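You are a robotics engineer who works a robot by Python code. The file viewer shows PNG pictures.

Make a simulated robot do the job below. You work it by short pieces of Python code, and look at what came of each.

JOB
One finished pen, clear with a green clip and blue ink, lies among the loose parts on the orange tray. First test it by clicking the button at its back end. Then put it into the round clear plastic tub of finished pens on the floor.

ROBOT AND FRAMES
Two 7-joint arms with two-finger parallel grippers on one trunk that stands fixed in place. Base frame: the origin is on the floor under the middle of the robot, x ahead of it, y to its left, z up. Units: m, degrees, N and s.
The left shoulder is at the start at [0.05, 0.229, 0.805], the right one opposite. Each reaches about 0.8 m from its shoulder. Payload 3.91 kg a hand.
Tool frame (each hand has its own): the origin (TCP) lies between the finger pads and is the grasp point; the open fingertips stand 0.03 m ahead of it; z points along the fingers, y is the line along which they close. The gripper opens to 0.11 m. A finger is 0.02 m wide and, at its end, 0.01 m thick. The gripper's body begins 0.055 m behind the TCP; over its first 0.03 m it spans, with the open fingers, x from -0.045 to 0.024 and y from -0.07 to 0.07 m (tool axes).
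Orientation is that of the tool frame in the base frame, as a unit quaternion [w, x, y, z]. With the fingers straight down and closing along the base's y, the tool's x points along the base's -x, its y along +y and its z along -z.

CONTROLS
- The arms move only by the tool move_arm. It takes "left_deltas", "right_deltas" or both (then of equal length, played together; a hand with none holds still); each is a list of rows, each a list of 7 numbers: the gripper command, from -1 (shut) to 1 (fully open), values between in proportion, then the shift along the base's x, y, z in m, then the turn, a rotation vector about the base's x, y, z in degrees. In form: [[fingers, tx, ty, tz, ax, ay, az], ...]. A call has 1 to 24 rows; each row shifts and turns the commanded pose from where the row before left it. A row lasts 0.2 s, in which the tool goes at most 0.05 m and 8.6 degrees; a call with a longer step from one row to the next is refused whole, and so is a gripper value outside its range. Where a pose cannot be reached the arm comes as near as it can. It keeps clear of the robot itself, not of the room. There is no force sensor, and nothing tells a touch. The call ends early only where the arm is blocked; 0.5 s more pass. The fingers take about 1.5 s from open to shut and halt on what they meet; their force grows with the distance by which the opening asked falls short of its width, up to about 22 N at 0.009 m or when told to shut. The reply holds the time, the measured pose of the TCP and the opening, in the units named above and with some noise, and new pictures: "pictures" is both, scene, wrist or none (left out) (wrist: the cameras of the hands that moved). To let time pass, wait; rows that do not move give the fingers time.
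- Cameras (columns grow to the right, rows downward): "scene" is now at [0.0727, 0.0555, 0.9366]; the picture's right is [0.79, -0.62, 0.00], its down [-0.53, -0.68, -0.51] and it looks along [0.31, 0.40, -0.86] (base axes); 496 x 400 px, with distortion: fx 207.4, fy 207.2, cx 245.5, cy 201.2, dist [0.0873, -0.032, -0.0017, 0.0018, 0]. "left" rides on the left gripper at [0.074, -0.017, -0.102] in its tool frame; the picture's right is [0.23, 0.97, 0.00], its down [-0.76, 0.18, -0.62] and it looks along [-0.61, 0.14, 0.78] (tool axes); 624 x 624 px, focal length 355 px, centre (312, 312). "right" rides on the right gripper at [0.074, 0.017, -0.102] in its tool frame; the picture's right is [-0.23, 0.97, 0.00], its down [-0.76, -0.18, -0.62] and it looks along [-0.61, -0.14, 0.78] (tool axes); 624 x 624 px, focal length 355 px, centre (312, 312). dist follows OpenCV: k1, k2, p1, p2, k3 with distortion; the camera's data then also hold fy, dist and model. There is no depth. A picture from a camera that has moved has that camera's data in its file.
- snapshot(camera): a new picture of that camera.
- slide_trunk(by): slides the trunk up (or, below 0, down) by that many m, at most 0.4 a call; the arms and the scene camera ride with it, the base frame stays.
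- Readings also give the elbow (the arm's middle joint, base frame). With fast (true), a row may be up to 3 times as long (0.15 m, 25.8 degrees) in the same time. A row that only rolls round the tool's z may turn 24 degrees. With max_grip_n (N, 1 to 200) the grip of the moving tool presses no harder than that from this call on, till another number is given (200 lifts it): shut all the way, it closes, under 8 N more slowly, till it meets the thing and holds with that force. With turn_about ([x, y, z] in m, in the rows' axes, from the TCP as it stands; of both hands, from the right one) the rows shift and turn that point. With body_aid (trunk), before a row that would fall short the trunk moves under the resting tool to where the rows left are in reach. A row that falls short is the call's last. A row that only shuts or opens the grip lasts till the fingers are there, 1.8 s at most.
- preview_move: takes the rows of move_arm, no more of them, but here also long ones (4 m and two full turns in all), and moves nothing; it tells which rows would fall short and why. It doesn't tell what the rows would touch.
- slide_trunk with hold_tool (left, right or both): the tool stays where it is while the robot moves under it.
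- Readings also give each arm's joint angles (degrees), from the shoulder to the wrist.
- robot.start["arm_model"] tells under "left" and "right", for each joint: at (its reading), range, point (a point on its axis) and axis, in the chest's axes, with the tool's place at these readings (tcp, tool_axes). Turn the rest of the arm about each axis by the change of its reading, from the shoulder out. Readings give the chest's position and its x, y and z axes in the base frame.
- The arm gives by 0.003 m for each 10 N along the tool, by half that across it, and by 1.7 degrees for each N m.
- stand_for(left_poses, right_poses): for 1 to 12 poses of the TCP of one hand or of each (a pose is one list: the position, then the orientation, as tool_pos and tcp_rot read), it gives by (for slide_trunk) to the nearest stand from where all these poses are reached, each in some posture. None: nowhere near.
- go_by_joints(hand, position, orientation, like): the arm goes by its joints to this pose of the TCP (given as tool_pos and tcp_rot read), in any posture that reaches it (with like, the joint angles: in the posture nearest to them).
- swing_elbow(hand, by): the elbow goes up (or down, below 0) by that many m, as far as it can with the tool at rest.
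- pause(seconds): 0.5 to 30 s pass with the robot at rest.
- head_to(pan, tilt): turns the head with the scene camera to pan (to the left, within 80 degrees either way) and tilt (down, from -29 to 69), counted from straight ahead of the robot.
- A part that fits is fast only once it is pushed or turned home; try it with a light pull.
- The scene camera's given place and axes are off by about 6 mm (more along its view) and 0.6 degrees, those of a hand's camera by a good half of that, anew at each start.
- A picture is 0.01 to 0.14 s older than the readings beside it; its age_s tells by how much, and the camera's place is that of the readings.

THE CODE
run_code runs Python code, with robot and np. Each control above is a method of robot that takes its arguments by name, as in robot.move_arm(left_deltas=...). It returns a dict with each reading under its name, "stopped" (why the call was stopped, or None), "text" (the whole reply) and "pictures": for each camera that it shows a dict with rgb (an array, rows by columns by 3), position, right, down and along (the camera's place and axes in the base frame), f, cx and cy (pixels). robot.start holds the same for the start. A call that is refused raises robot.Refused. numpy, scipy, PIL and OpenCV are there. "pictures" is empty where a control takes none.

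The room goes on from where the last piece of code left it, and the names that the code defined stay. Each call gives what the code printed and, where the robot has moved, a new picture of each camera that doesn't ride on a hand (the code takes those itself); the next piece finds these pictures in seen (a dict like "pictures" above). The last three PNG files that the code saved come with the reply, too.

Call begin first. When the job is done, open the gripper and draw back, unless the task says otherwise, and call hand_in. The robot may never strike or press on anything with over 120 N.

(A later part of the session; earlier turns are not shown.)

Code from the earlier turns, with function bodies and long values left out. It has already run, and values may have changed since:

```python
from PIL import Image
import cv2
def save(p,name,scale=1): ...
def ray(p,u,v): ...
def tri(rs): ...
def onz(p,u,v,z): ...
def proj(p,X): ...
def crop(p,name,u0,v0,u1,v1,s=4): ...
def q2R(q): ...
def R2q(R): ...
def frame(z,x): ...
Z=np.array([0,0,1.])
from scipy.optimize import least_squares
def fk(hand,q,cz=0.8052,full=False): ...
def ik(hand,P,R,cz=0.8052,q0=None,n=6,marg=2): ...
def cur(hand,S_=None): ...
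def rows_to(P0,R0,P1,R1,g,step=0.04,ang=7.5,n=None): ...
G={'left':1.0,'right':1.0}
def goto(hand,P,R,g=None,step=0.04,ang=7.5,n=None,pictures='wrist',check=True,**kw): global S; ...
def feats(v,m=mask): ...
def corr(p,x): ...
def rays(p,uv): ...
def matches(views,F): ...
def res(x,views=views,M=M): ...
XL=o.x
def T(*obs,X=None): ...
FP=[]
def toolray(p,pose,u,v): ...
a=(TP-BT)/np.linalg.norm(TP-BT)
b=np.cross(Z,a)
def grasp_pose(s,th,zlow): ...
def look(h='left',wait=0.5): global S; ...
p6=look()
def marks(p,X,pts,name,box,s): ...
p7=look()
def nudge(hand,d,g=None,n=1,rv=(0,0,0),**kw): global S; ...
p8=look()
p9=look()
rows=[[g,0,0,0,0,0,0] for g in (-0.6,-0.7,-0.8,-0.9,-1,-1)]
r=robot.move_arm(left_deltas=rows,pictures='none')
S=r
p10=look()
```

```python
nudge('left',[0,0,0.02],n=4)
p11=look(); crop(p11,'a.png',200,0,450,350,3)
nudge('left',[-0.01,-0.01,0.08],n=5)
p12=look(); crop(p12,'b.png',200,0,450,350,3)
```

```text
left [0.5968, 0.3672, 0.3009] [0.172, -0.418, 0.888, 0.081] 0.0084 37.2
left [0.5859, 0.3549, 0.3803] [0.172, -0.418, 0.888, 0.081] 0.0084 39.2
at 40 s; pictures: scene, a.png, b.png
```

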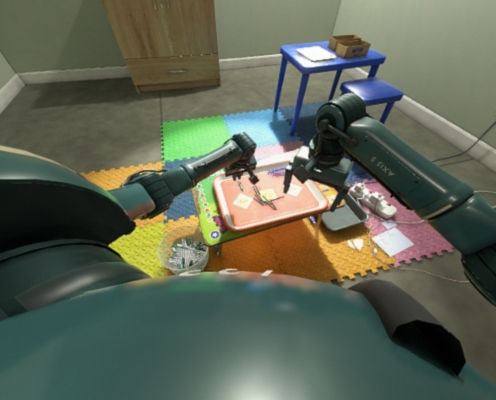

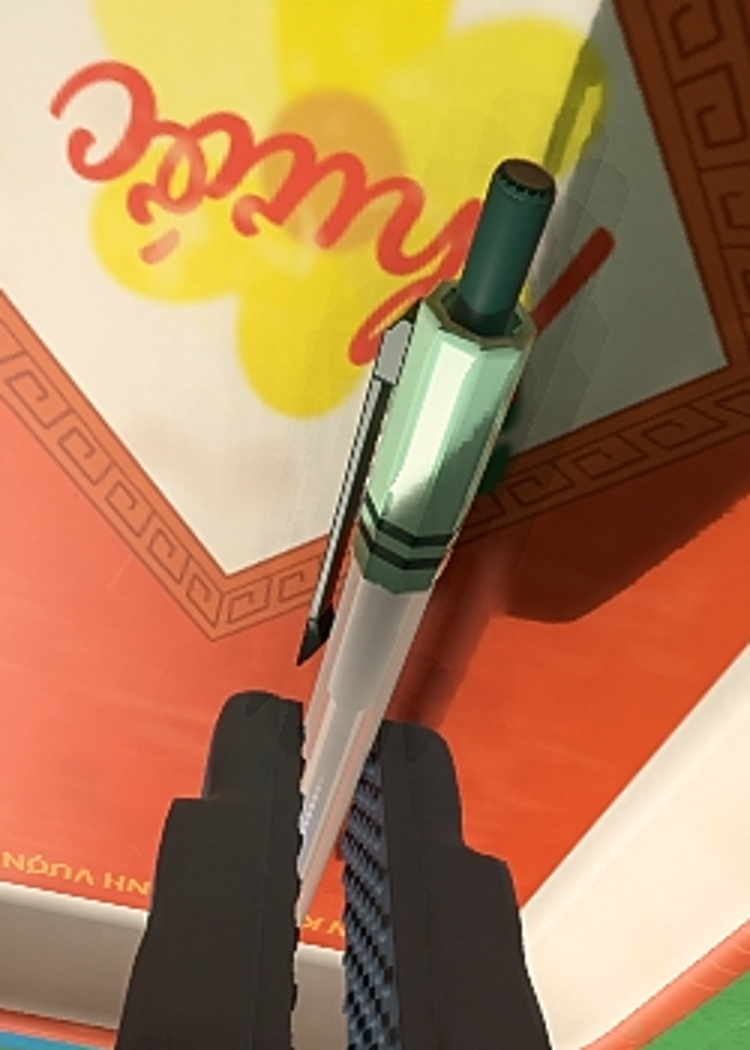

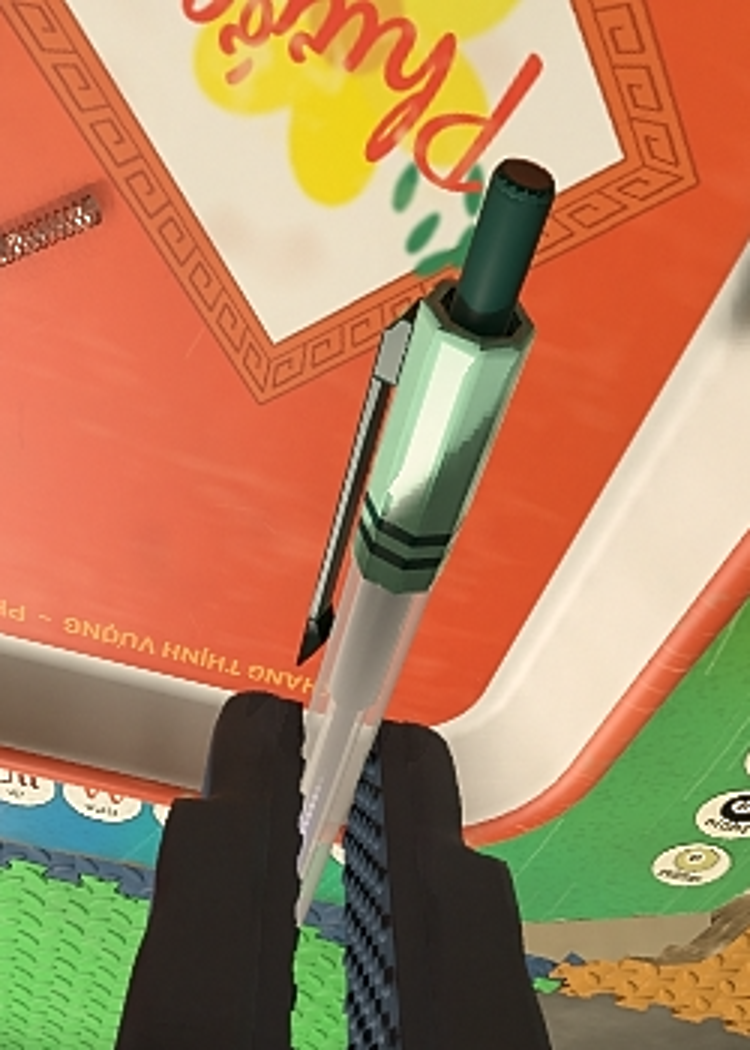

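```python
# pen in left tool frame
def fixcam(p,hand='left'):
    return p
pc=corr(p12,XL)
# camera in tool frame (mean of static data)
Rm0=np.c_[[0.2263,0.9741,0.0008],np.cross([-0.6073,0.1404,0.782],[0.2263,0.9741,0.0008]),[-0.6073,0.1404,0.782]]
camL=corr(dict(position=np.array([0.0729,-0.0176,-0.1018]),right=Rm0[:,0],down=Rm0[:,1],along=Rm0[:,2],f=354.8,cx=312.,cy=312.),XL)
def ony(c,u,v,y=-0.0004):
    o,d=ray(c,u,v);return o+d*(y-o[1])/d[1]
dT=np.array([-np.cos(np.radians(22)),0,np.sin(np.radians(22))]); q0=np.array([0.0112,-0.0004,0.0238])
def online(c,u,v,q0,d):
    o,e=ray(c,u,v);A=np.c_[d,-e];s=np.linalg.lstsq(A,o-q0,rcond=None)[0];return s[0],q0+s[0]*d,(o+s[1]*e)-(q0+s[0]*d)
print(online(camL,200+526/3,175/3,q0,dT))
print(online(camL,200+485/3,312/3,q0,dT))
print(online(camL,200+345/3,715/3,q0,dT))
BtT=online(camL,200+526/3,175/3,q0,dT)[1]
B=np.array([0.50,0.20,0.45])
RL=frame(-Z,-a); PL=B-RL.apply(BtT); d=RL.apply(dT)
RR=frame(d,-Z)
print(PL,d)
print(robot.preview_move(left_deltas=rows_to(*cur('left'),PL,RL,-1))['text'])
PRs=B-0.13*d
rows=rows_to(*cur('right'),PRs,RR,1)+rows_to(PRs,RR,B-0.02*d,RR,1)
print(len(rows),robot.preview_move(right_deltas=rows)['text'])
print(ik('right',B-0.03*d,RR,0.7817,S['right_joint angles'],n=1),ik('right',PRs,RR,0.7817,S['right_joint angles'],n=1))
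```

```text
(np.float64(-0.06188415878803501), array([ 0.0686, -0.0004,  0.0006]), array([-0.    ,  0.0005, -0.0001]))
(np.float64(-0.051509229182919385), array([ 0.059 , -0.0004,  0.0045]), array([-0.0001,  0.0008, -0.0001]))
(np.float64(0.00037517027912801814), array([ 0.0109, -0.0004,  0.0239]), array([-0.    ,  0.0001, -0.    ]))
[0.5438 0.2528 0.4506] [ 0.5962  0.71   -0.3746]
every row is in reach
15 right hand would fall short: row 10, 11, 12 (row 10: joint 5 at its end (1 is at the shoulder); short by 0.005 m and 5.0 degrees; another posture of the arm reaches the last pose; with body_aid the robot looks for a place from which the rows are in reach)
(np.float64(0.018413808568826958), array([  30.2292,    0.3733,  -58.2745,   80.3183, -162.    ,   29.1262,
       -170.    ])) (np.float64(0.020933950352350336), array([  20.7782,   13.4588,  -53.843 ,  107.1621, -162.    ,   40.4091,
       -170.    ]))
at 40 s; pictures: scene
```

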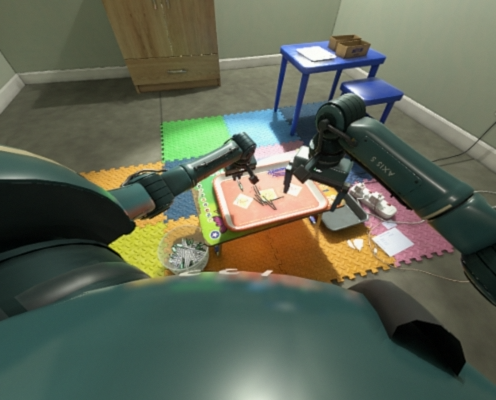

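```python
P,R=cur('right')
r=goto('right',np.array([0.50,-0.10,0.60]),R)
Pf=np.array([0.52,-0.10,0.60])
e,qf=ik('right',Pf,RR,0.7817,np.array([30,20,-40,100,10,-40,5.]),n=1);print(e,qf)
print(ik('right',B-0.03*d,RR,0.7817,qf,n=1),ik('right',PRs,RR,0.7817,qf,n=1))
```

```text
right at [ 0.5009 -0.1012  0.6001] err [ 0.0009 -0.0012  0.0001] ang 0.16 open 0.11 q [79.6, 25.7, -73.2, 87.5, -100.0, 101.6, -120.7] t 41.1
0.0035095668122757133 [ 32.9039  42.5038 -38.6648 112.8502  60.0062 -39.9877  -5.0082]
(np.float64(0.005761627294155801), array([ 27.5949,  -0.6197, -57.3012,  81.7177,  11.2398, -29.9901,
        12.7981])) (np.float64(4.977112385196238e-10), array([ 18.0499,  11.4229, -54.4891, 108.0673,   8.6498, -41.4361,
        14.0791]))
at 41 s; pictures: scene
```

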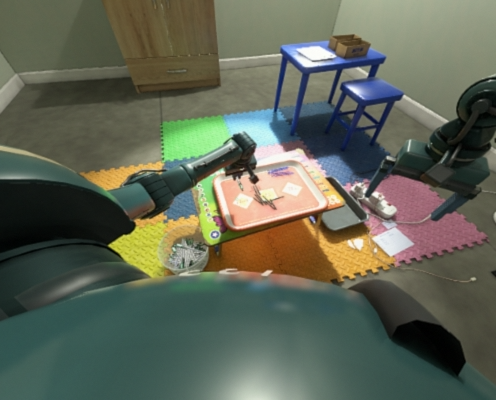

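```python
try:
    r=robot.go_by_joints(hand='right',position=list(map(float,Pf)),orientation=R2q(RR),like=[33,42,-45,112,55,-40,0]);S=r;print(r['text'])
except robot.Refused as e: print('refused',e)
q1=look('right'); save(q1,'r.png',1.5)
```

```text
time: 45.3
left_tool_pos: [0.5861, 0.3547, 0.3802]
left_tcp_rot: [0.172, -0.418, 0.888, 0.081]
left_opening: 0.0084
left_joint angles: [42.1, 28.3, -38.7, 61.8, 23.6, -78.9, 67.9]
left_elbow: [0.2513, 0.3678, 0.5827]
right_tool_pos: [0.518, -0.0999, 0.5995]
right_tcp_rot: [0.505, -0.352, 0.752, 0.236]
right_opening: 0.11
right_joint angles: [36.2, 45.2, -42.9, 112.5, 61.7, -37.2, -3.7]
right_elbow: [0.1925, -0.4398, 0.6022]
trunk travel left (down, up): [0.0, 0.503]
chest position: [-0.0005, -0.0001, 0.7795]
chest axes: [[1.0, 0.0, 0.0], [0.0, 1.0, 0.0], [0.0, 0.0, 1.0]]
head pan, tilt: [30.0, 50.1]
at 46 s; pictures: scene, r.png
```

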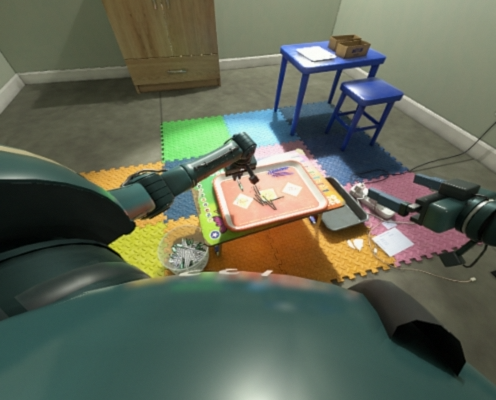

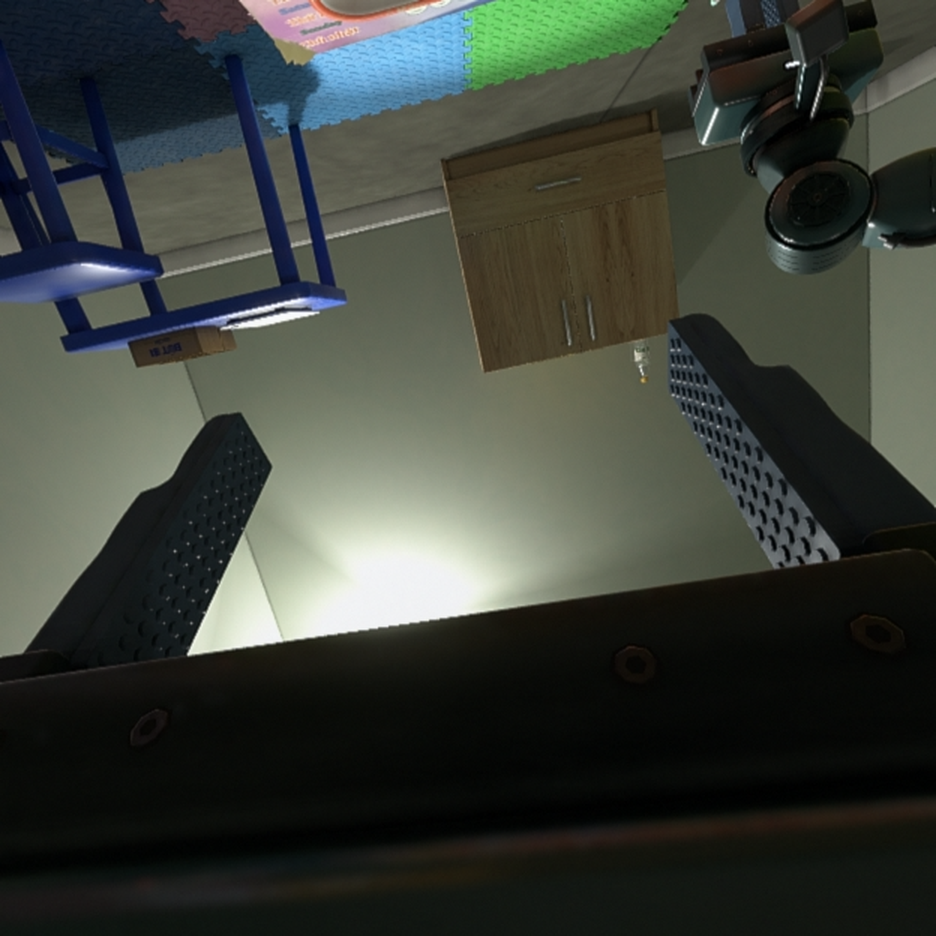

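```python
crop(q1,'a.png',120,180,500,340,4)
robot.move_arm(right_deltas=[[-1,0,0,0,0,0,0]],pictures='none');G['right']=-1
q2=look('right'); crop(q2,'b.png',200,180,400,330,6)
TipT=BtT+0.147*dT
RL2=frame(-Z,[-1,-0.1,0]); Tp=np.array([0.62,0.25,0.42]); PL2=Tp-RL2.apply(TipT)
r=goto('left',PL2,RL2,step=0.03,ang=6)
RR2=frame([0.35,0.9,-0.3],-Z); PR2=Tp-RR2.apply([0.04,0,0.09])
print(PR2)
r=goto('right',PR2-RR2.apply([0,0,0.05]),RR2,step=0.03,ang=6)
q3=look('right'); save(q3,'r.png',1.5)
```

```text
left at [0.5546 0.2447 0.4752] err [ 0.002   0.001  -0.0005] ang 0.4 open 0.0084 q [50.8, 26.8, -40.0, 72.4, 47.5, -102.6, 30.4] t 50.5
[0.5931 0.181  0.4849]
right at [0.5784 0.1391 0.4989] err [ 0.0026  0.0026 -0.0008] ang 0.26 open 0.0002 q [46.2, 1.8, -53.5, 58.5, 92.8, -31.0, -60.6] t 52.7
at 53 s; pictures: scene, a.png, b.png, r.png
```

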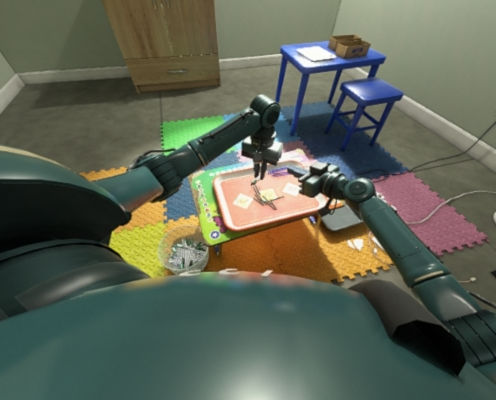

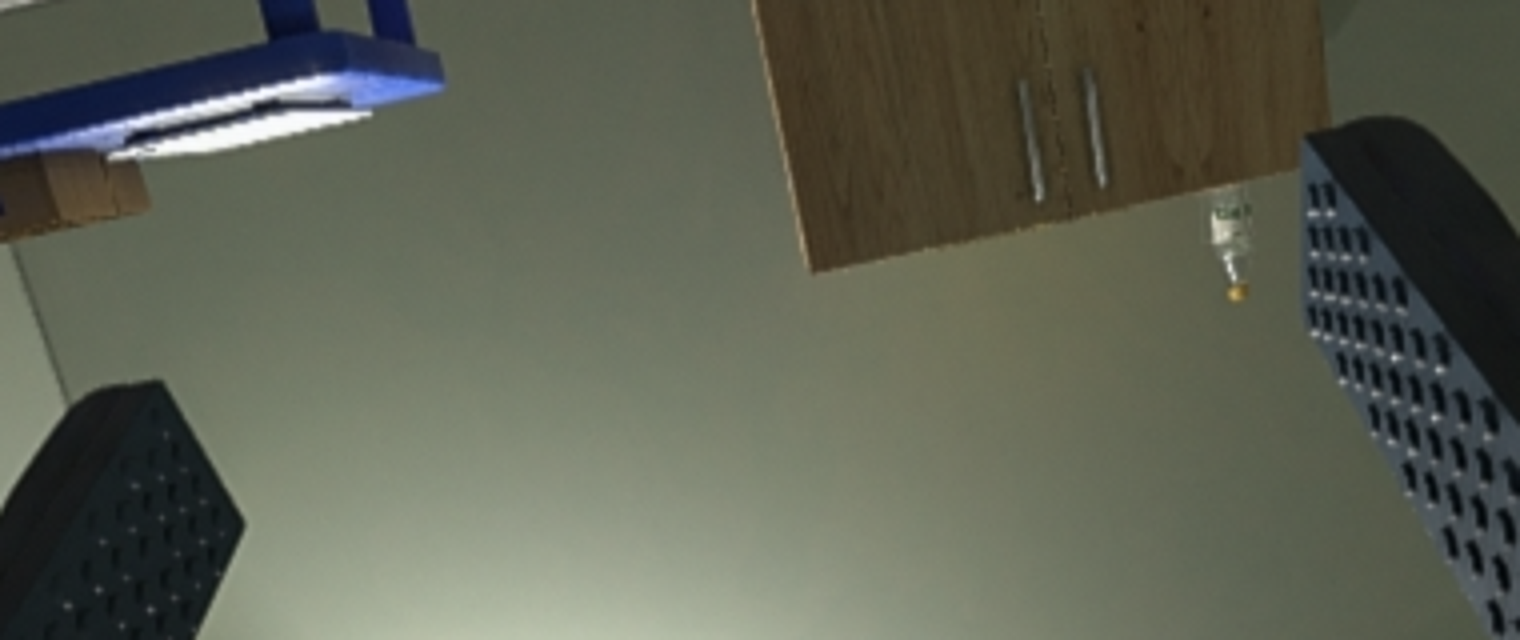

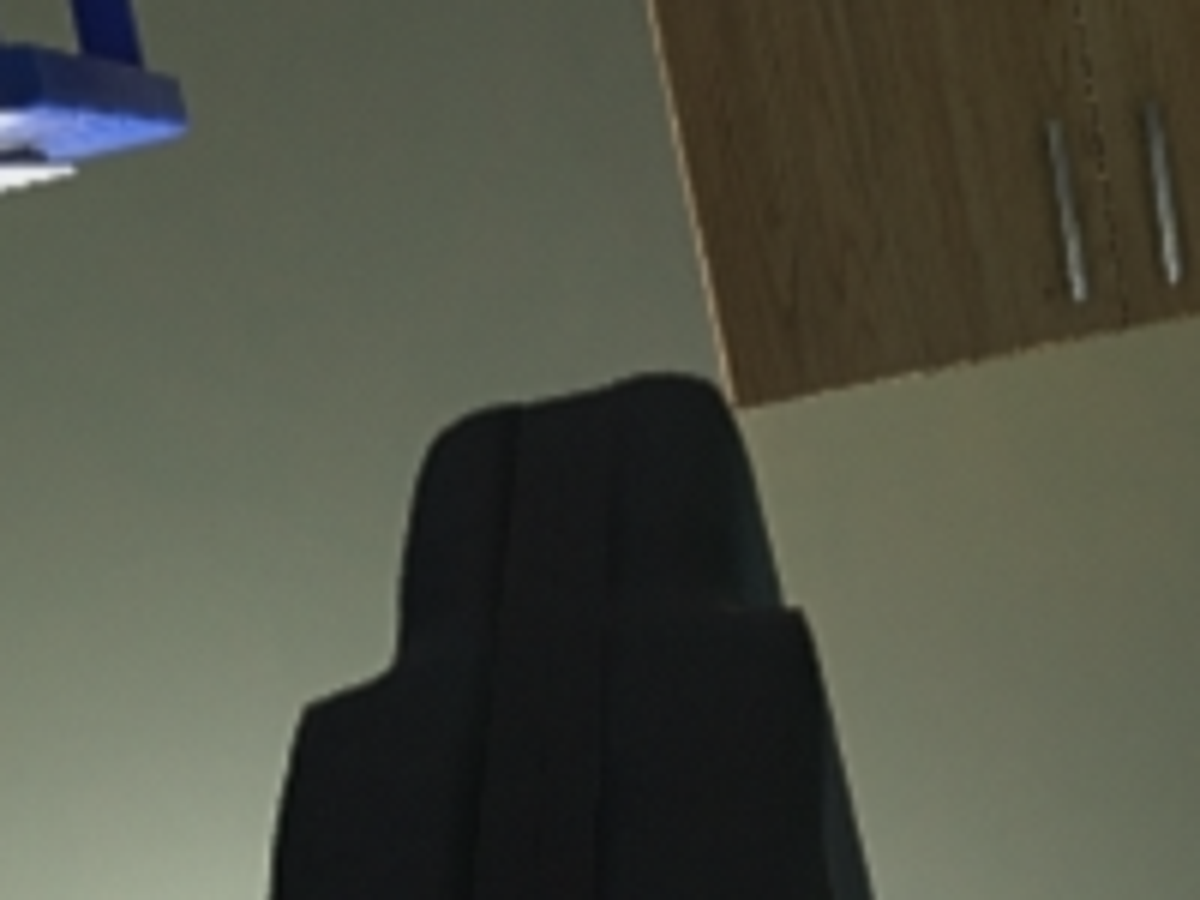

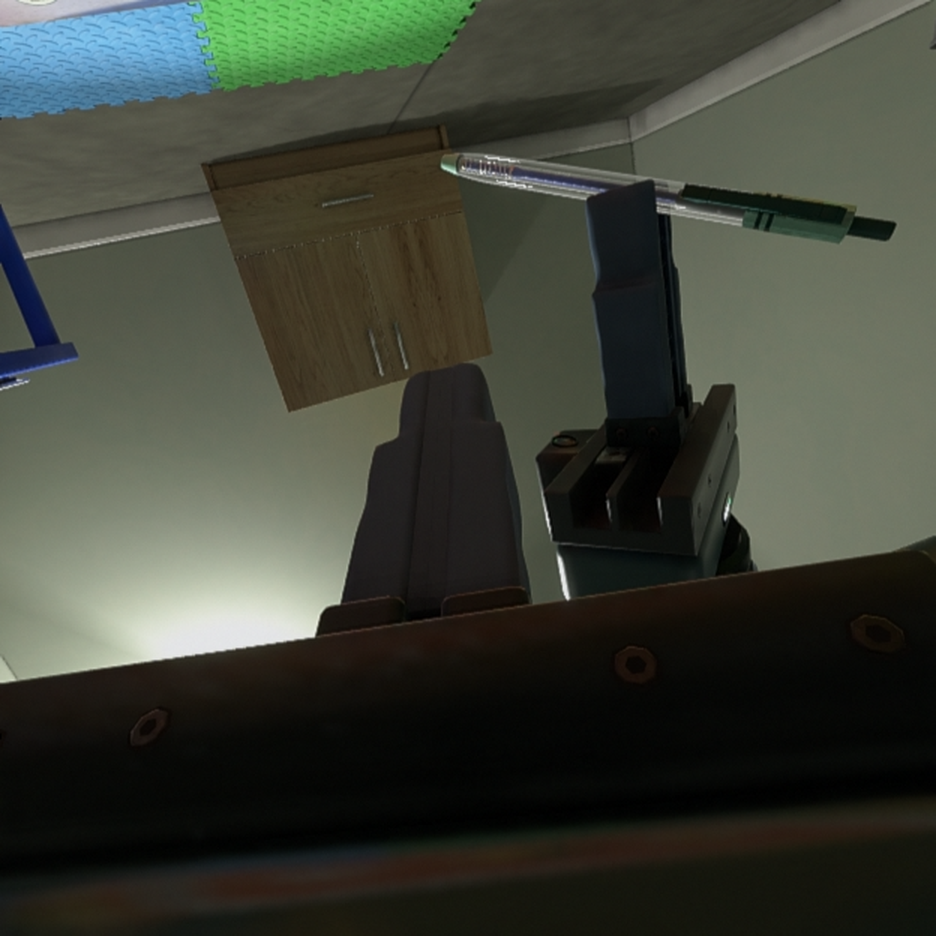

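```python
crop(q3,'a.png',270,70,620,190,4)
P,R=q1['pose']
print(R.inv().apply(q1['position']-P),R.inv().apply(q1['right']),R.inv().apply(q1['along']))
al=np.array([-0.6073,-0.1404,0.782]);rt=np.array([-0.2263,0.9741,0.0]);rt-=al*(al@rt)
camR0=dict(position=np.array([0.0735,0.0172,-0.1018]),right=rt,down=np.cross(al,rt),along=al,f=354.8,cx=312.,cy=312.)
ob=[((120+162/4,180+380/4),(0.01,-0.055,0.028)),((120+244/4,180+524/4),(-0.01,-0.055,0.028)),((120+1305/4,180+136/4),(0.01,0.055,0.028)),((120+1305/4,180+330/4),(-0.01,0.055,0.028)),((200+570/6,180+395/6),(0.01,0,0.028))]
def rs_(x): return np.r_[np.concatenate([proj(corr(camR0,x),X)-uv for uv,X in ob])/0.5,x[:3]/0.003,x[3:]/0.006]
o=least_squares(rs_,np.zeros(6),x_scale=0.003);XR=o.x;print(XR,o.fun);camR=corr(camR0,XR)
def world(cam,pose):
    P,R=pose;q=dict(cam);q['position']=P+R.apply(cam['position'])
    for k in ('right','down','along'): q[k]=R.apply(cam[k])
    return q
Pl,Rl=cur('left')
for X in (BtT,TipT): print(proj(world(camR,q3['pose']),Pl+Rl.apply(X))*1.5)
# right hand back first, then left to the click pose, then right to the standoff
r=goto('right',np.array([0.50,0.03,0.54]),RR,step=0.03,ang=6)
r=goto('left',PL,RL,step=0.03,ang=6)
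r=goto('right',B-0.11*d,RR,step=0.03,ang=6)
q4=look('right'); save(q4,'r.png',1.5)
p13=look('left',0); save(p13,'l.png',1.5)
```

```text
[ 0.0732  0.0165 -0.101 ] [-0.2267  0.974   0.0017] [-0.6062 -0.1425  0.7824]
[ 0.0035 -0.0048  0.0101 -0.0005  0.0036 -0.0015] [-1.5043 -2.5506  2.6512  2.6955  0.1136  0.4656 -0.6896 -0.2133 -0.267
 -0.3207  1.1589 -1.6104  3.3794 -0.0783  0.5924 -0.2527]
[882.2645 229.4793]
[432.9709 157.1136]
right at [0.4961 0.027  0.5383] err [-0.0039 -0.003  -0.0017] ang 0.49 open 0.0002 q [28.9, 22.6, -47.6, 107.2, 33.3, -40.3, 4.8] t 55.2
left at [0.5414 0.2545 0.4512] err [-0.0024  0.0017  0.0006] ang 0.38 open 0.0084 q [44.4, 25.2, -33.0, 73.8, 40.8, -102.8, 71.2] t 57.3
right at [0.434  0.1239 0.4923] err [-0.0004  0.002   0.0011] ang 0.3 open 0.0002 q [32.5, 15.2, -69.2, 103.7, 1.6, -39.0, 37.0] t 59.5
at 60 s; pictures: scene, a.png, r.png, l.png
```

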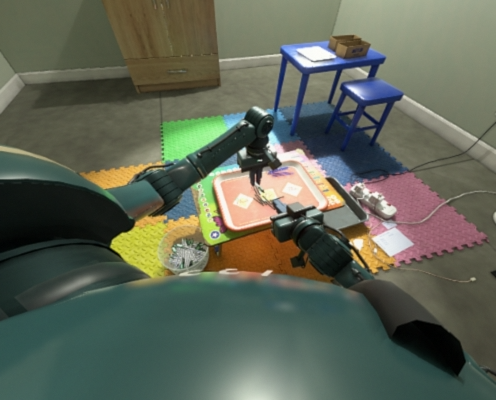

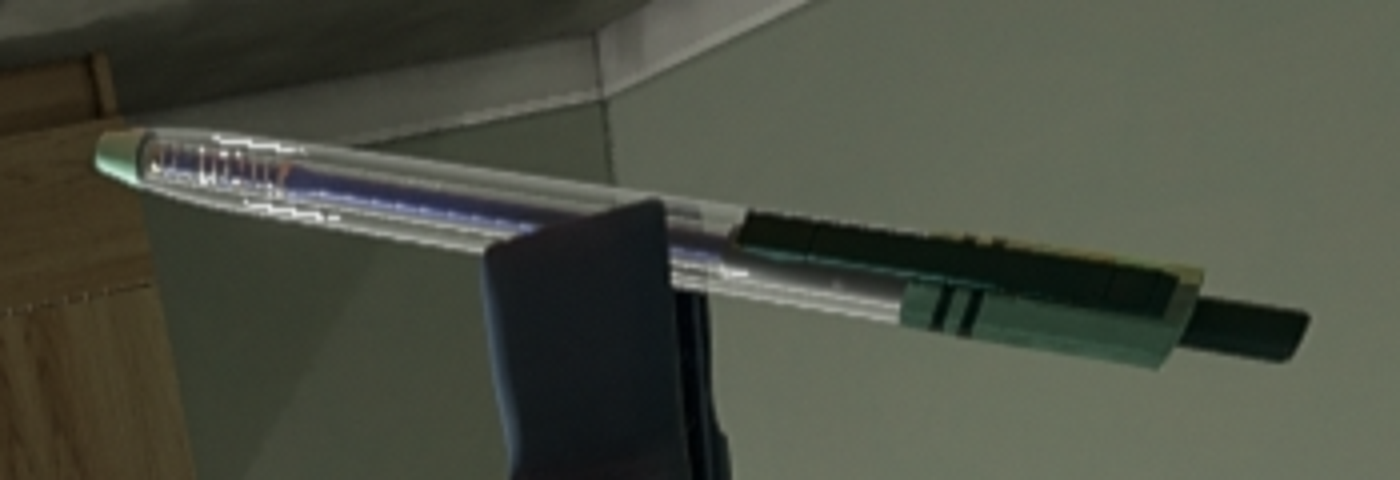

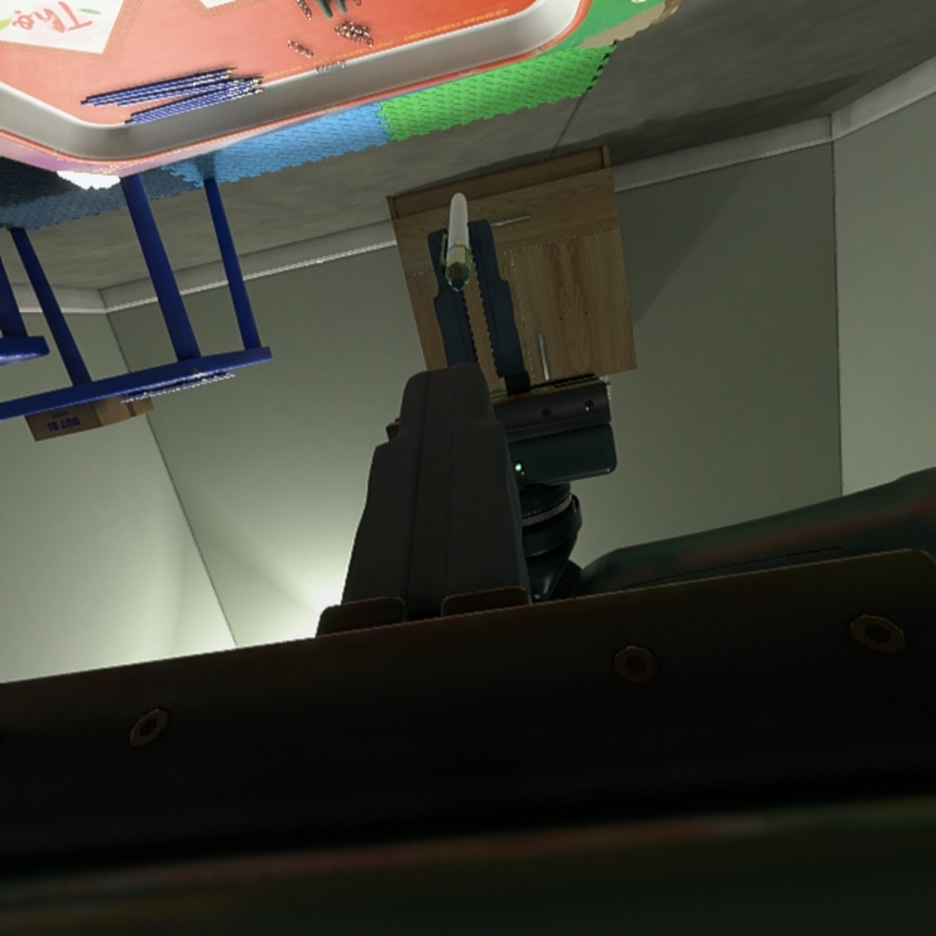

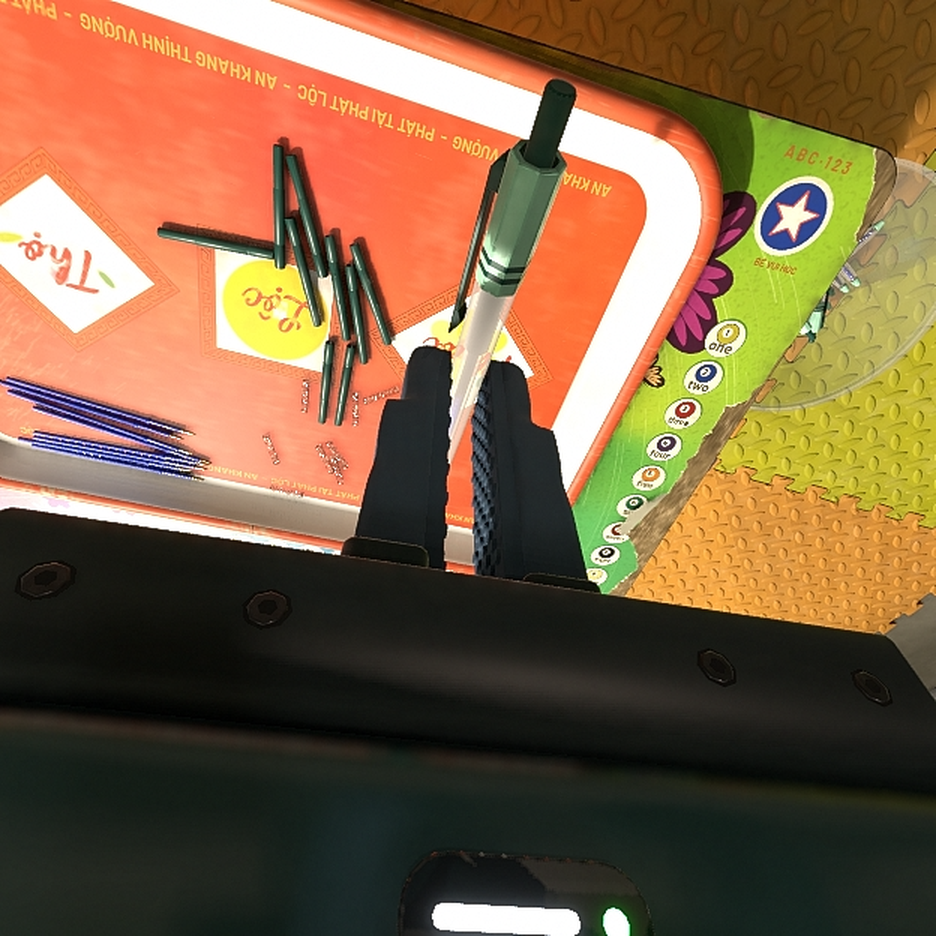

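```python
def rel():
    Pl,Rl=cur('left');Pr,Rr=cur('right')
    return Rr.inv().apply(Pl+Rl.apply(BtT)-Pr),Rr.inv().apply(Rl.apply(dT))
print(rel())
Pl,Rl=cur('left');Bw=Pl+Rl.apply(BtT)
r=goto('right',Bw-0.065*d,RR,step=0.015)
q5=look('right');print(rel(),proj(camR,rel()[0]))
crop(q5,'a.png',240,120,380,290,6)
r=goto('right',Bw-0.042*d,RR,step=0.008)
q6=look('right');print(rel(),proj(camR,rel()[0]))
crop(q6,'b.png',240,120,380,290,6)
p14=look('left',0); crop(p14,'c.png',290,0,470,180,5)
```

```text
(array([0.001 , 0.0016, 0.1087]), array([ 0.005, -0.006,  1.   ]))
right at [0.4585 0.1555 0.4758] err [-0.0002 -0.0003  0.0006] ang 0.22 open 0.0002 q [36.0, 9.0, -71.5, 92.2, 0.5, -34.5, 39.6] t 61.4
(array([ 0.0005, -0.    ,  0.0656]), array([ 0.005, -0.006,  1.   ])) [302.757  225.3349]
right at [0.4744 0.1711 0.4673] err [ 0.0019 -0.0011  0.0007] ang 0.68 open 0.0002 q [41.9, 6.6, -76.8, 85.7, -0.5, -32.3, 46.8] t 63.3
(array([0.0007, 0.0023, 0.0418]), array([-0.0098, -0.0052,  0.9999])) [307.0362 248.396 ]
at 64 s; pictures: scene, a.png, b.png, c.png
```

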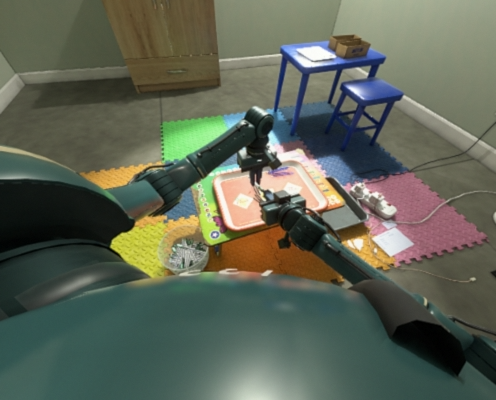

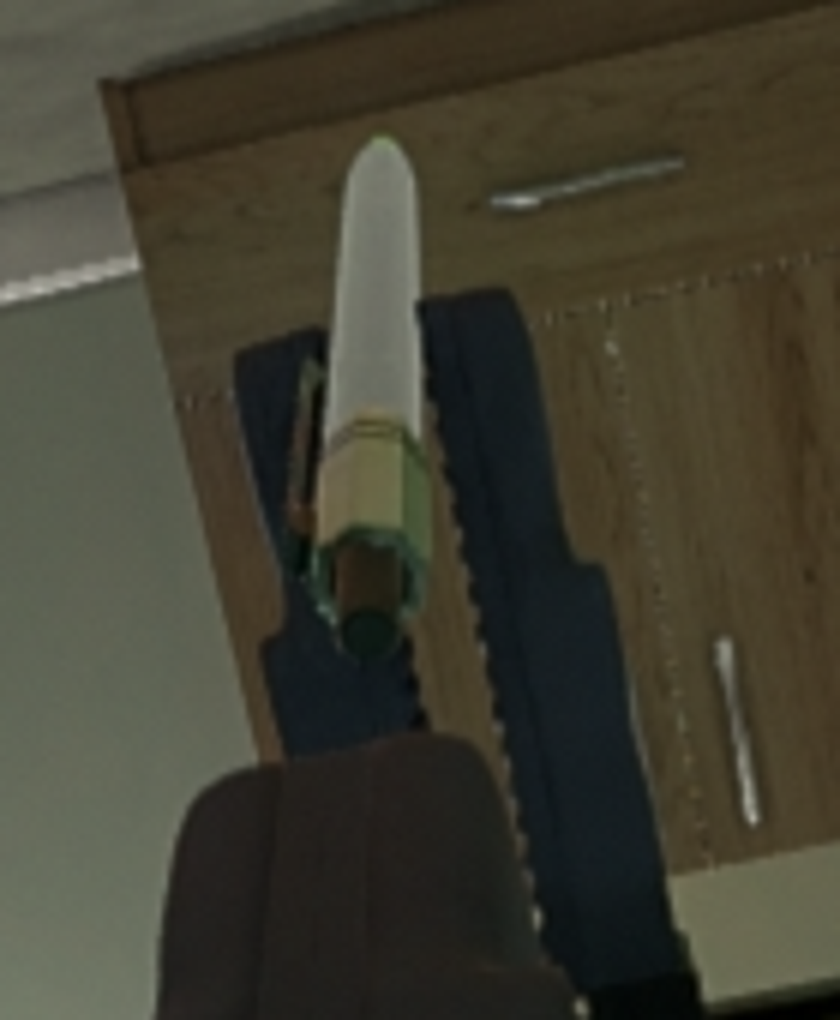

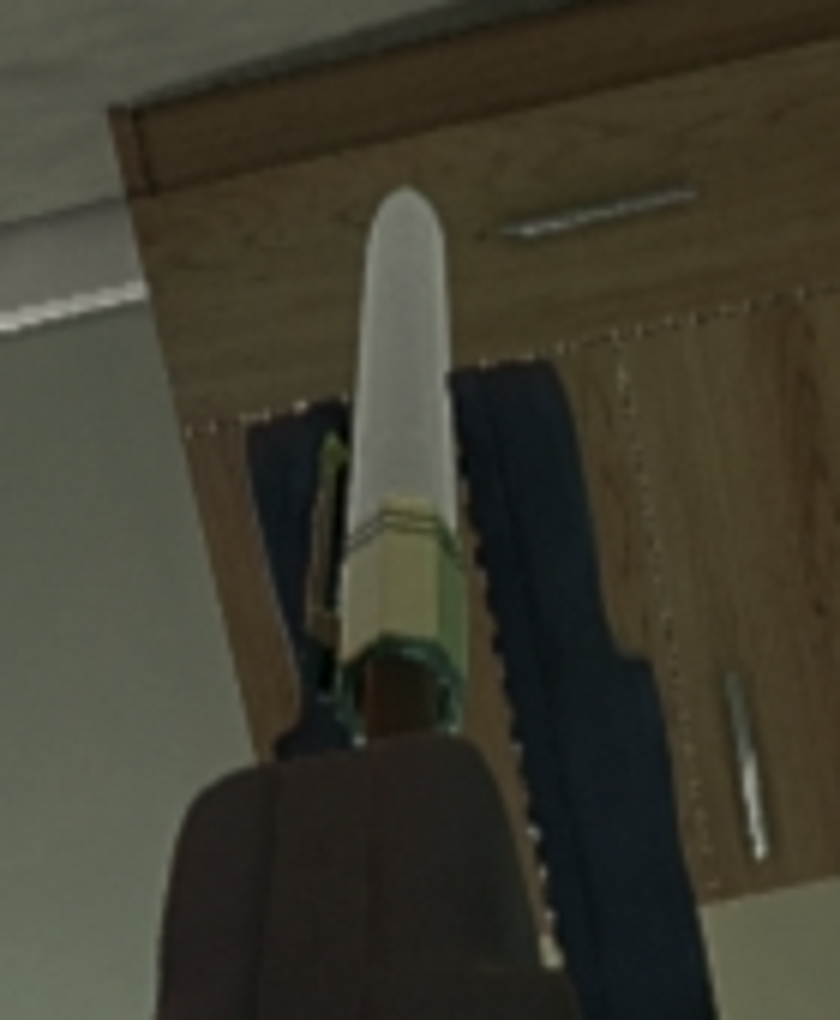

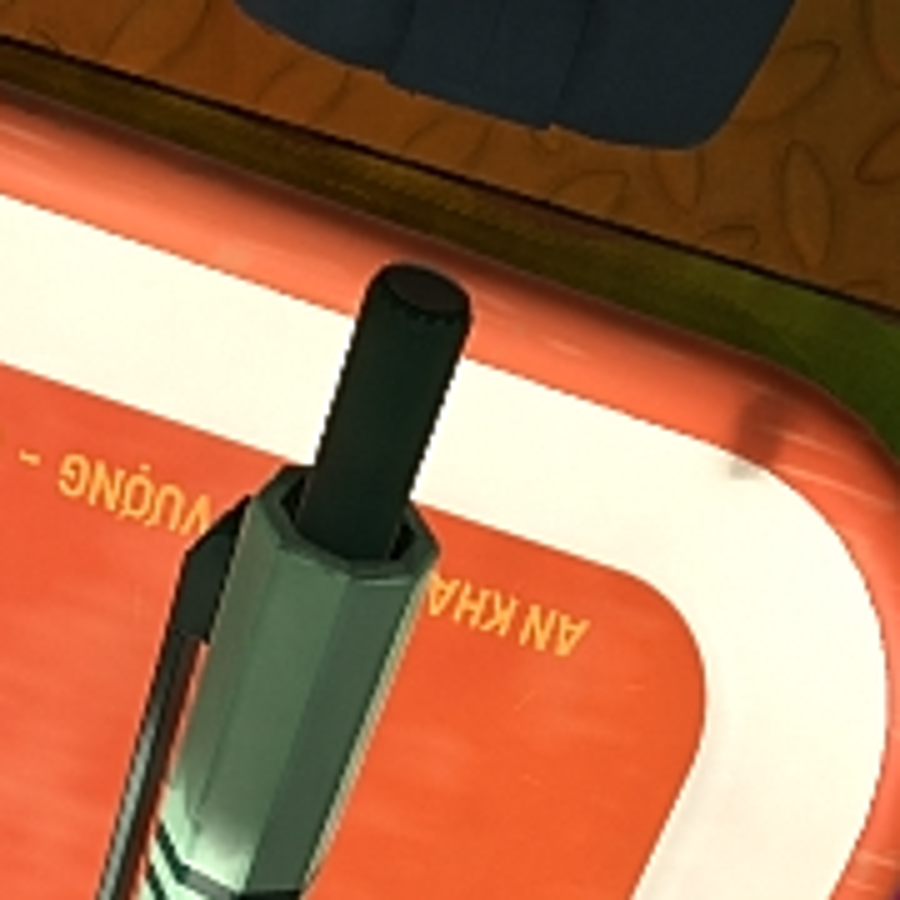

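```python
Pl,Rl=cur('left');dw=Rl.apply(dT)
yr=cur('right')[1].apply([0,1,0])
seq=[p14]
def strip(ps,name,box=(320,0,430,170),s=4):
    ims=[]
    for p in ps:
        im=Image.fromarray(np.asarray(p['rgb']).astype(np.uint8)).crop(box);im=im.resize((im.width*s,im.height*s),Image.BICUBIC)
        ims.append((255*(np.array(im)/255.)**0.65).astype(np.uint8))
    Image.fromarray(np.hstack(ims)).save(name)
nudge('right',0.009*dw+0.0015*yr,n=3); seq.append(look('left')); print(rel()[0])
nudge('right',0.003*dw,n=2); seq.append(look('left')); print(rel()[0])
nudge('right',0.003*dw,n=2); seq.append(look('left')); print(rel()[0])
strip(seq,'a.png')
q7=look('right',0);crop(q7,'b.png',240,120,380,290,5)
```

```text
right [0.4791, 0.1783, 0.4633] [0.505, -0.351, 0.753, 0.233] 0.0002 64.9
[-0.0004  0.0012  0.0324]
right [0.4813, 0.1796, 0.4644] [0.504, -0.352, 0.754, 0.233] 0.0002 66.1
[0.0018 0.0019 0.0306]
right [0.4825, 0.182, 0.4606] [0.504, -0.35, 0.755, 0.231] 0.0002 67.3
[-0.0002  0.0012  0.0272]
at 68 s; pictures: scene, a.png, b.png
```

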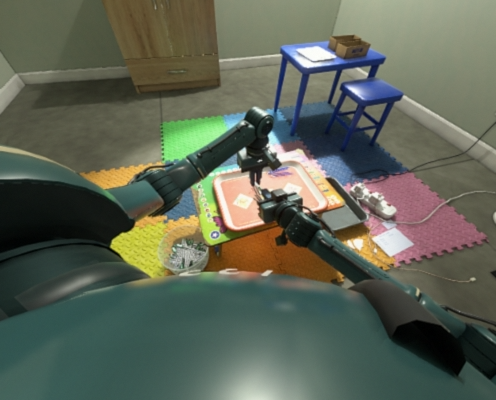

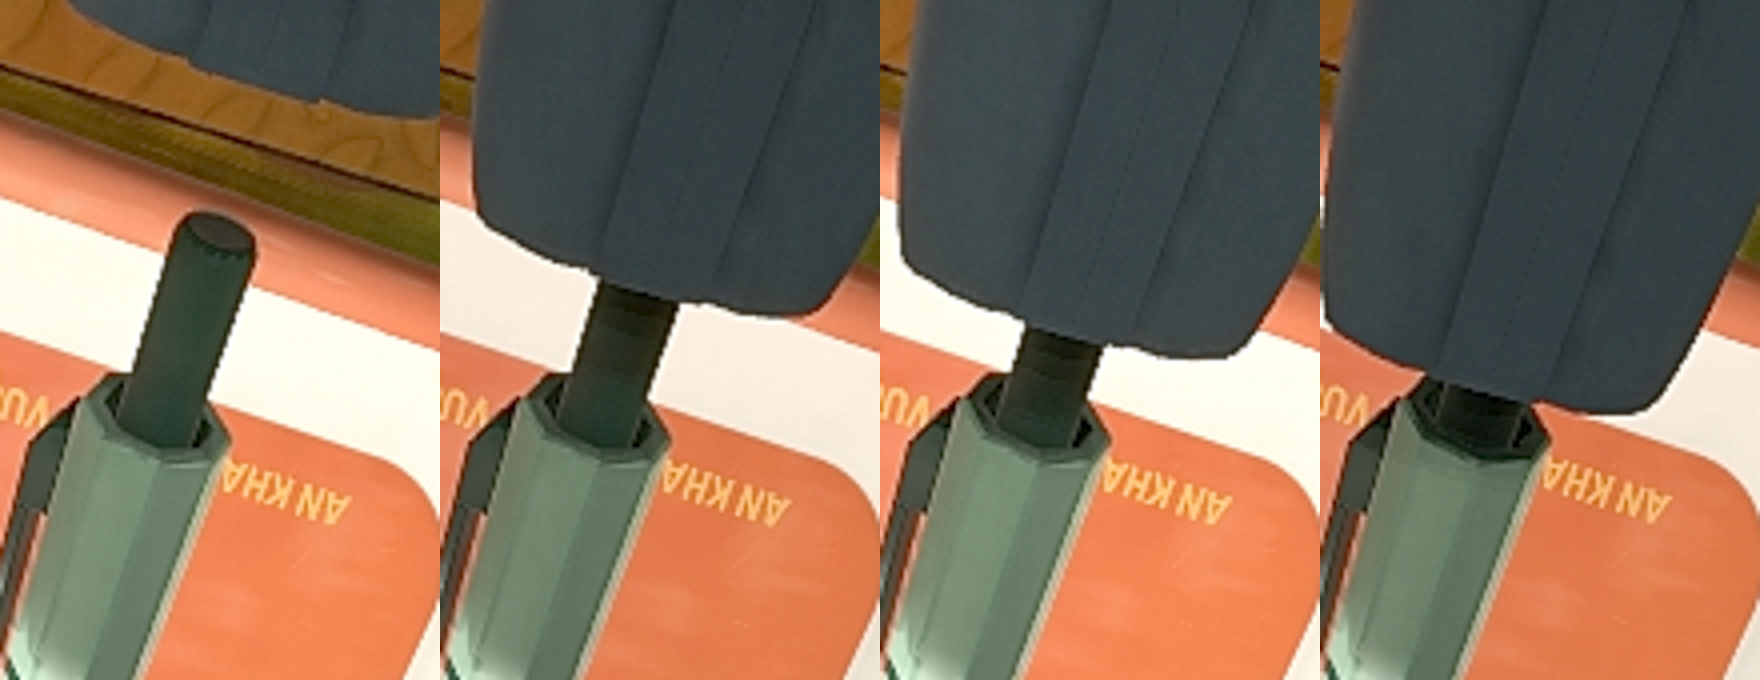

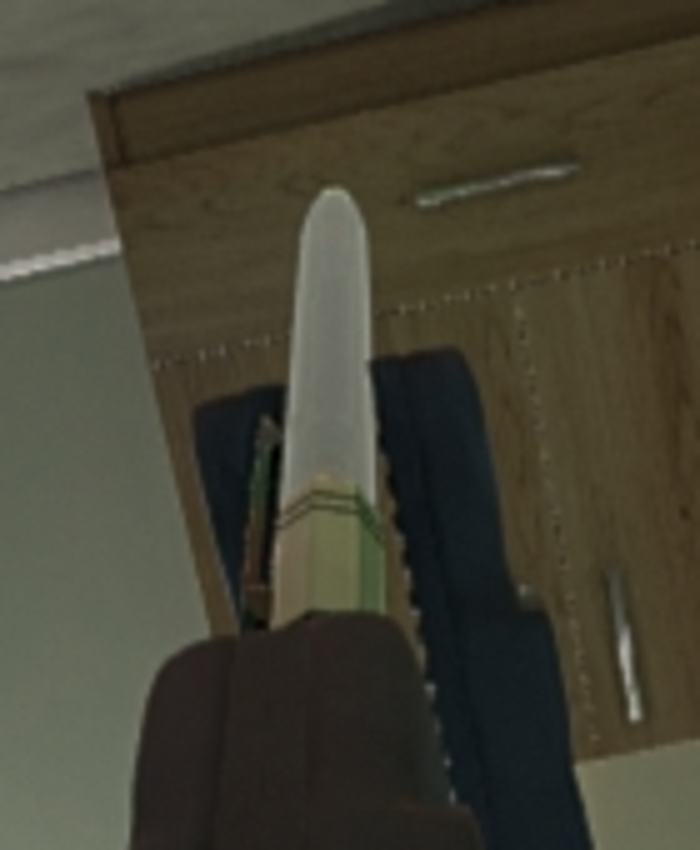

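```python
nudge('right',0.002*dw,n=2); seq.append(look('left')); print(rel()[0])
strip([seq[0]]+seq[2:],'a.png',(290,170,350,290),7)
strip(seq[2:],'b.png',(320,50,430,210),4)
```

```text
right [0.484, 0.1843, 0.4611] [0.504, -0.352, 0.754, 0.233] 0.0002 68.5
[0.0011 0.0011 0.0249]
at 69 s; pictures: scene, a.png, b.png
```

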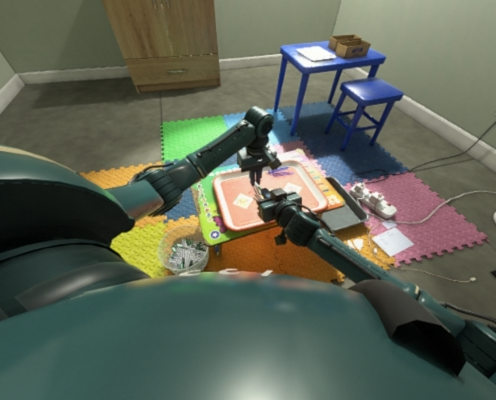

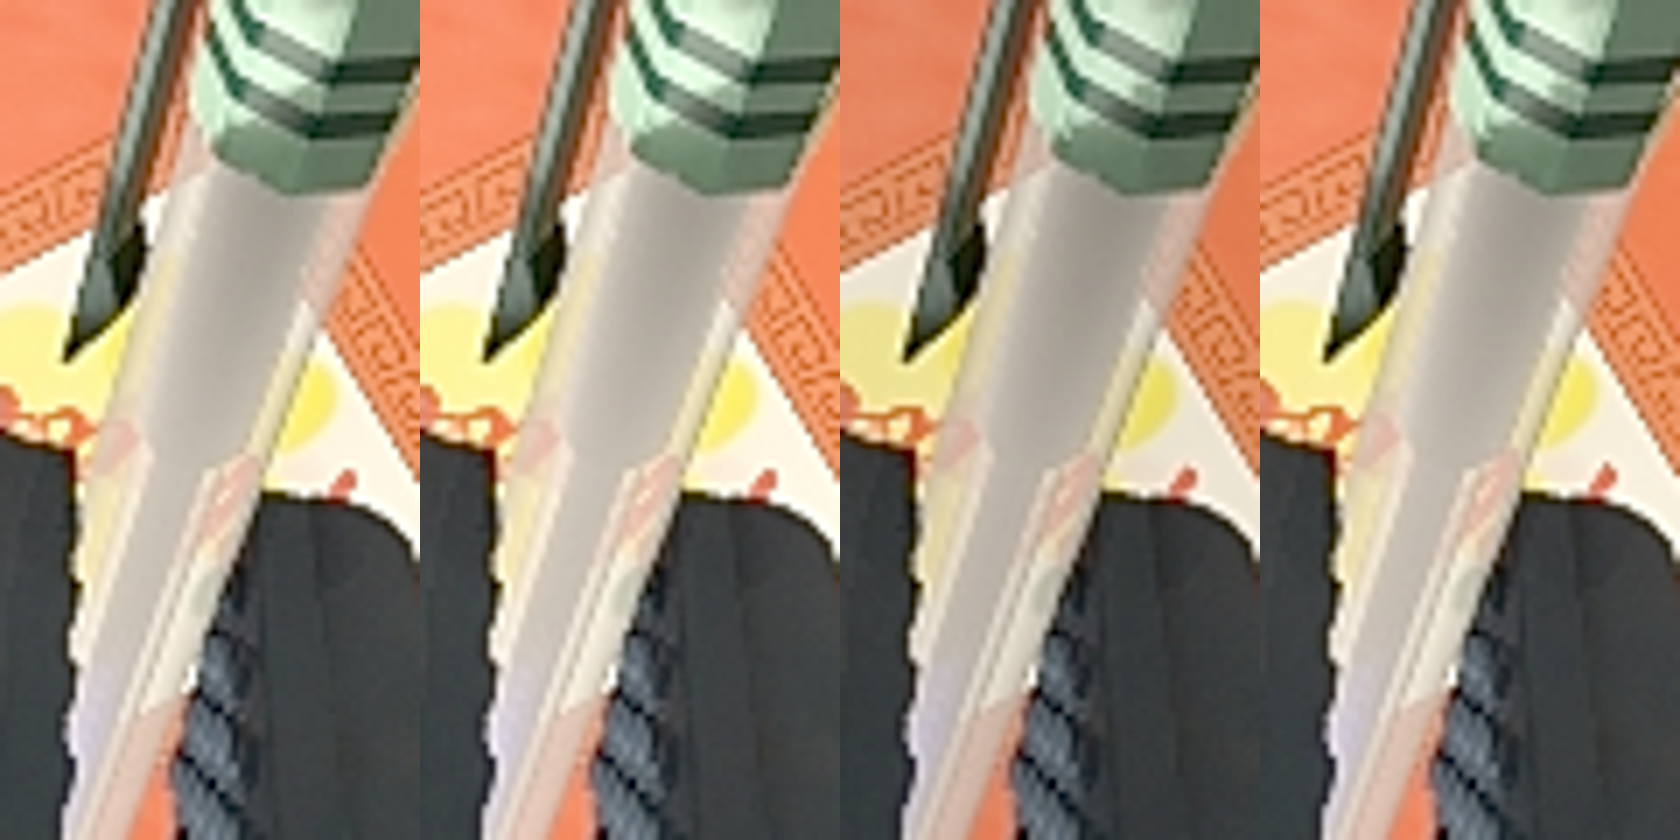

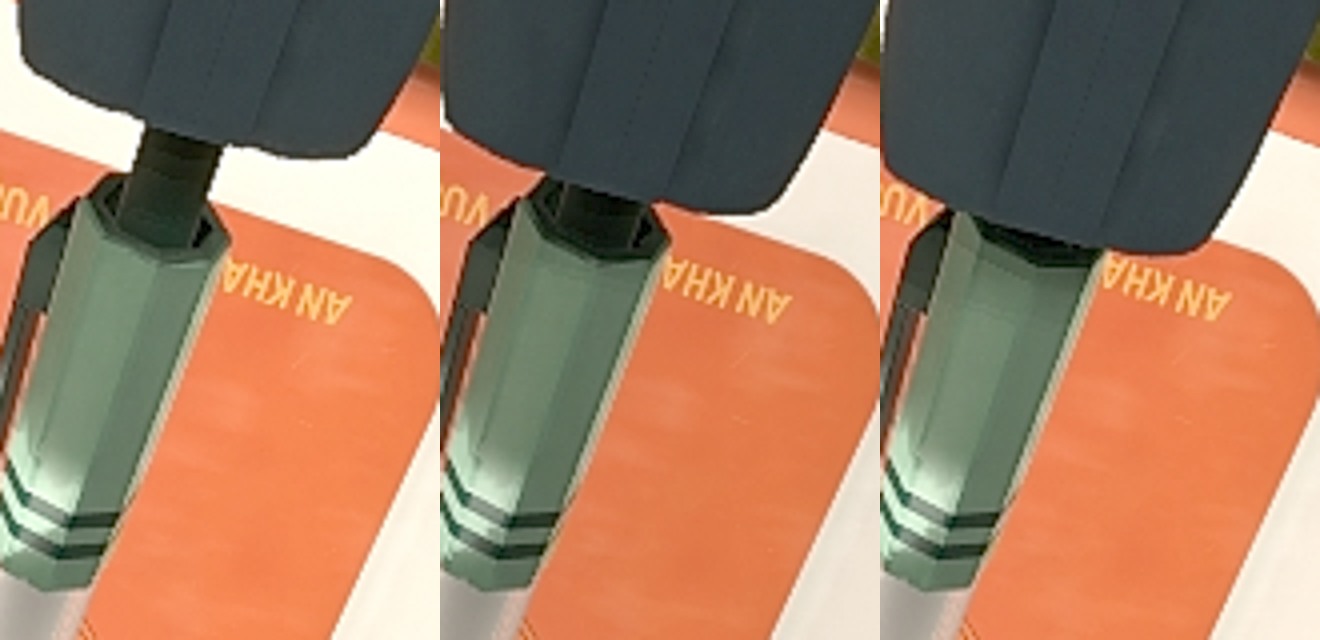

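```python
def gray(p): return cv2.cvtColor(np.asarray(p['rgb']).astype(np.uint8),cv2.COLOR_RGB2GRAY).astype(np.float32)
def shift(p,q,box):
    u0,v0,u1,v1=box;A=gray(p)[v0:v1,u0:u1];Bq=gray(q)[v0:v1,u0:u1]
    w=np.eye(2,3,dtype=np.float32)
    try: cv2.findTransformECC(A,Bq,w,cv2.MOTION_TRANSLATION)
    except Exception as e: return None
    return w[:,2]
def edge(p,u=395):
    c=np.asarray(p['rgb'])[:170,u-1:u+2,0].astype(float).mean(1)
    i=np.argmax(c>120); return i-1+(120-c[i-1])/(c[i]-c[i-1])
def rep(p): print('edge',round(edge(p),1),'bg',shift(seq[0],p,(100,90,270,290)),'pen',shift(seq[0],p,(318,165,352,200)))
for p in seq[1:]: rep(p)
for k in range(2):
    nudge('right',0.0015*dw,n=2); seq.append(look('left')); print(rel()[0]); rep(seq[-1])
strip(seq[4:],'b.png',(320,50,430,210),4)
```

```text
edge 78.3 bg [-0.0013  0.2936] pen [-0.0296  0.031 ]
edge 89.4 bg [ 0.0941 -0.2146] pen [-0.0152  0.0206]
edge 103.4 bg [-0.0873 -0.376 ] pen [-0.0381  0.0245]
edge 113.3 bg [-0.0426 -0.4688] pen [ 0.0272 -0.0019]
right [0.4844, 0.1844, 0.4611] [0.504, -0.351, 0.754, 0.232] 0.0002 69.6
[0.0012 0.0011 0.0244]
edge 115.3 bg [ 0.189  -0.3398] pen [0.0514 0.0607]
right [0.4861, 0.1847, 0.4593] [0.503, -0.352, 0.754, 0.233] 0.0002 70.7
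[0.0007 0.0027 0.0237]
edge 121.1 bg [ 0.3313 -1.3077] pen [0.0144 0.1001]
at 71 s; pictures: scene, b.png
```

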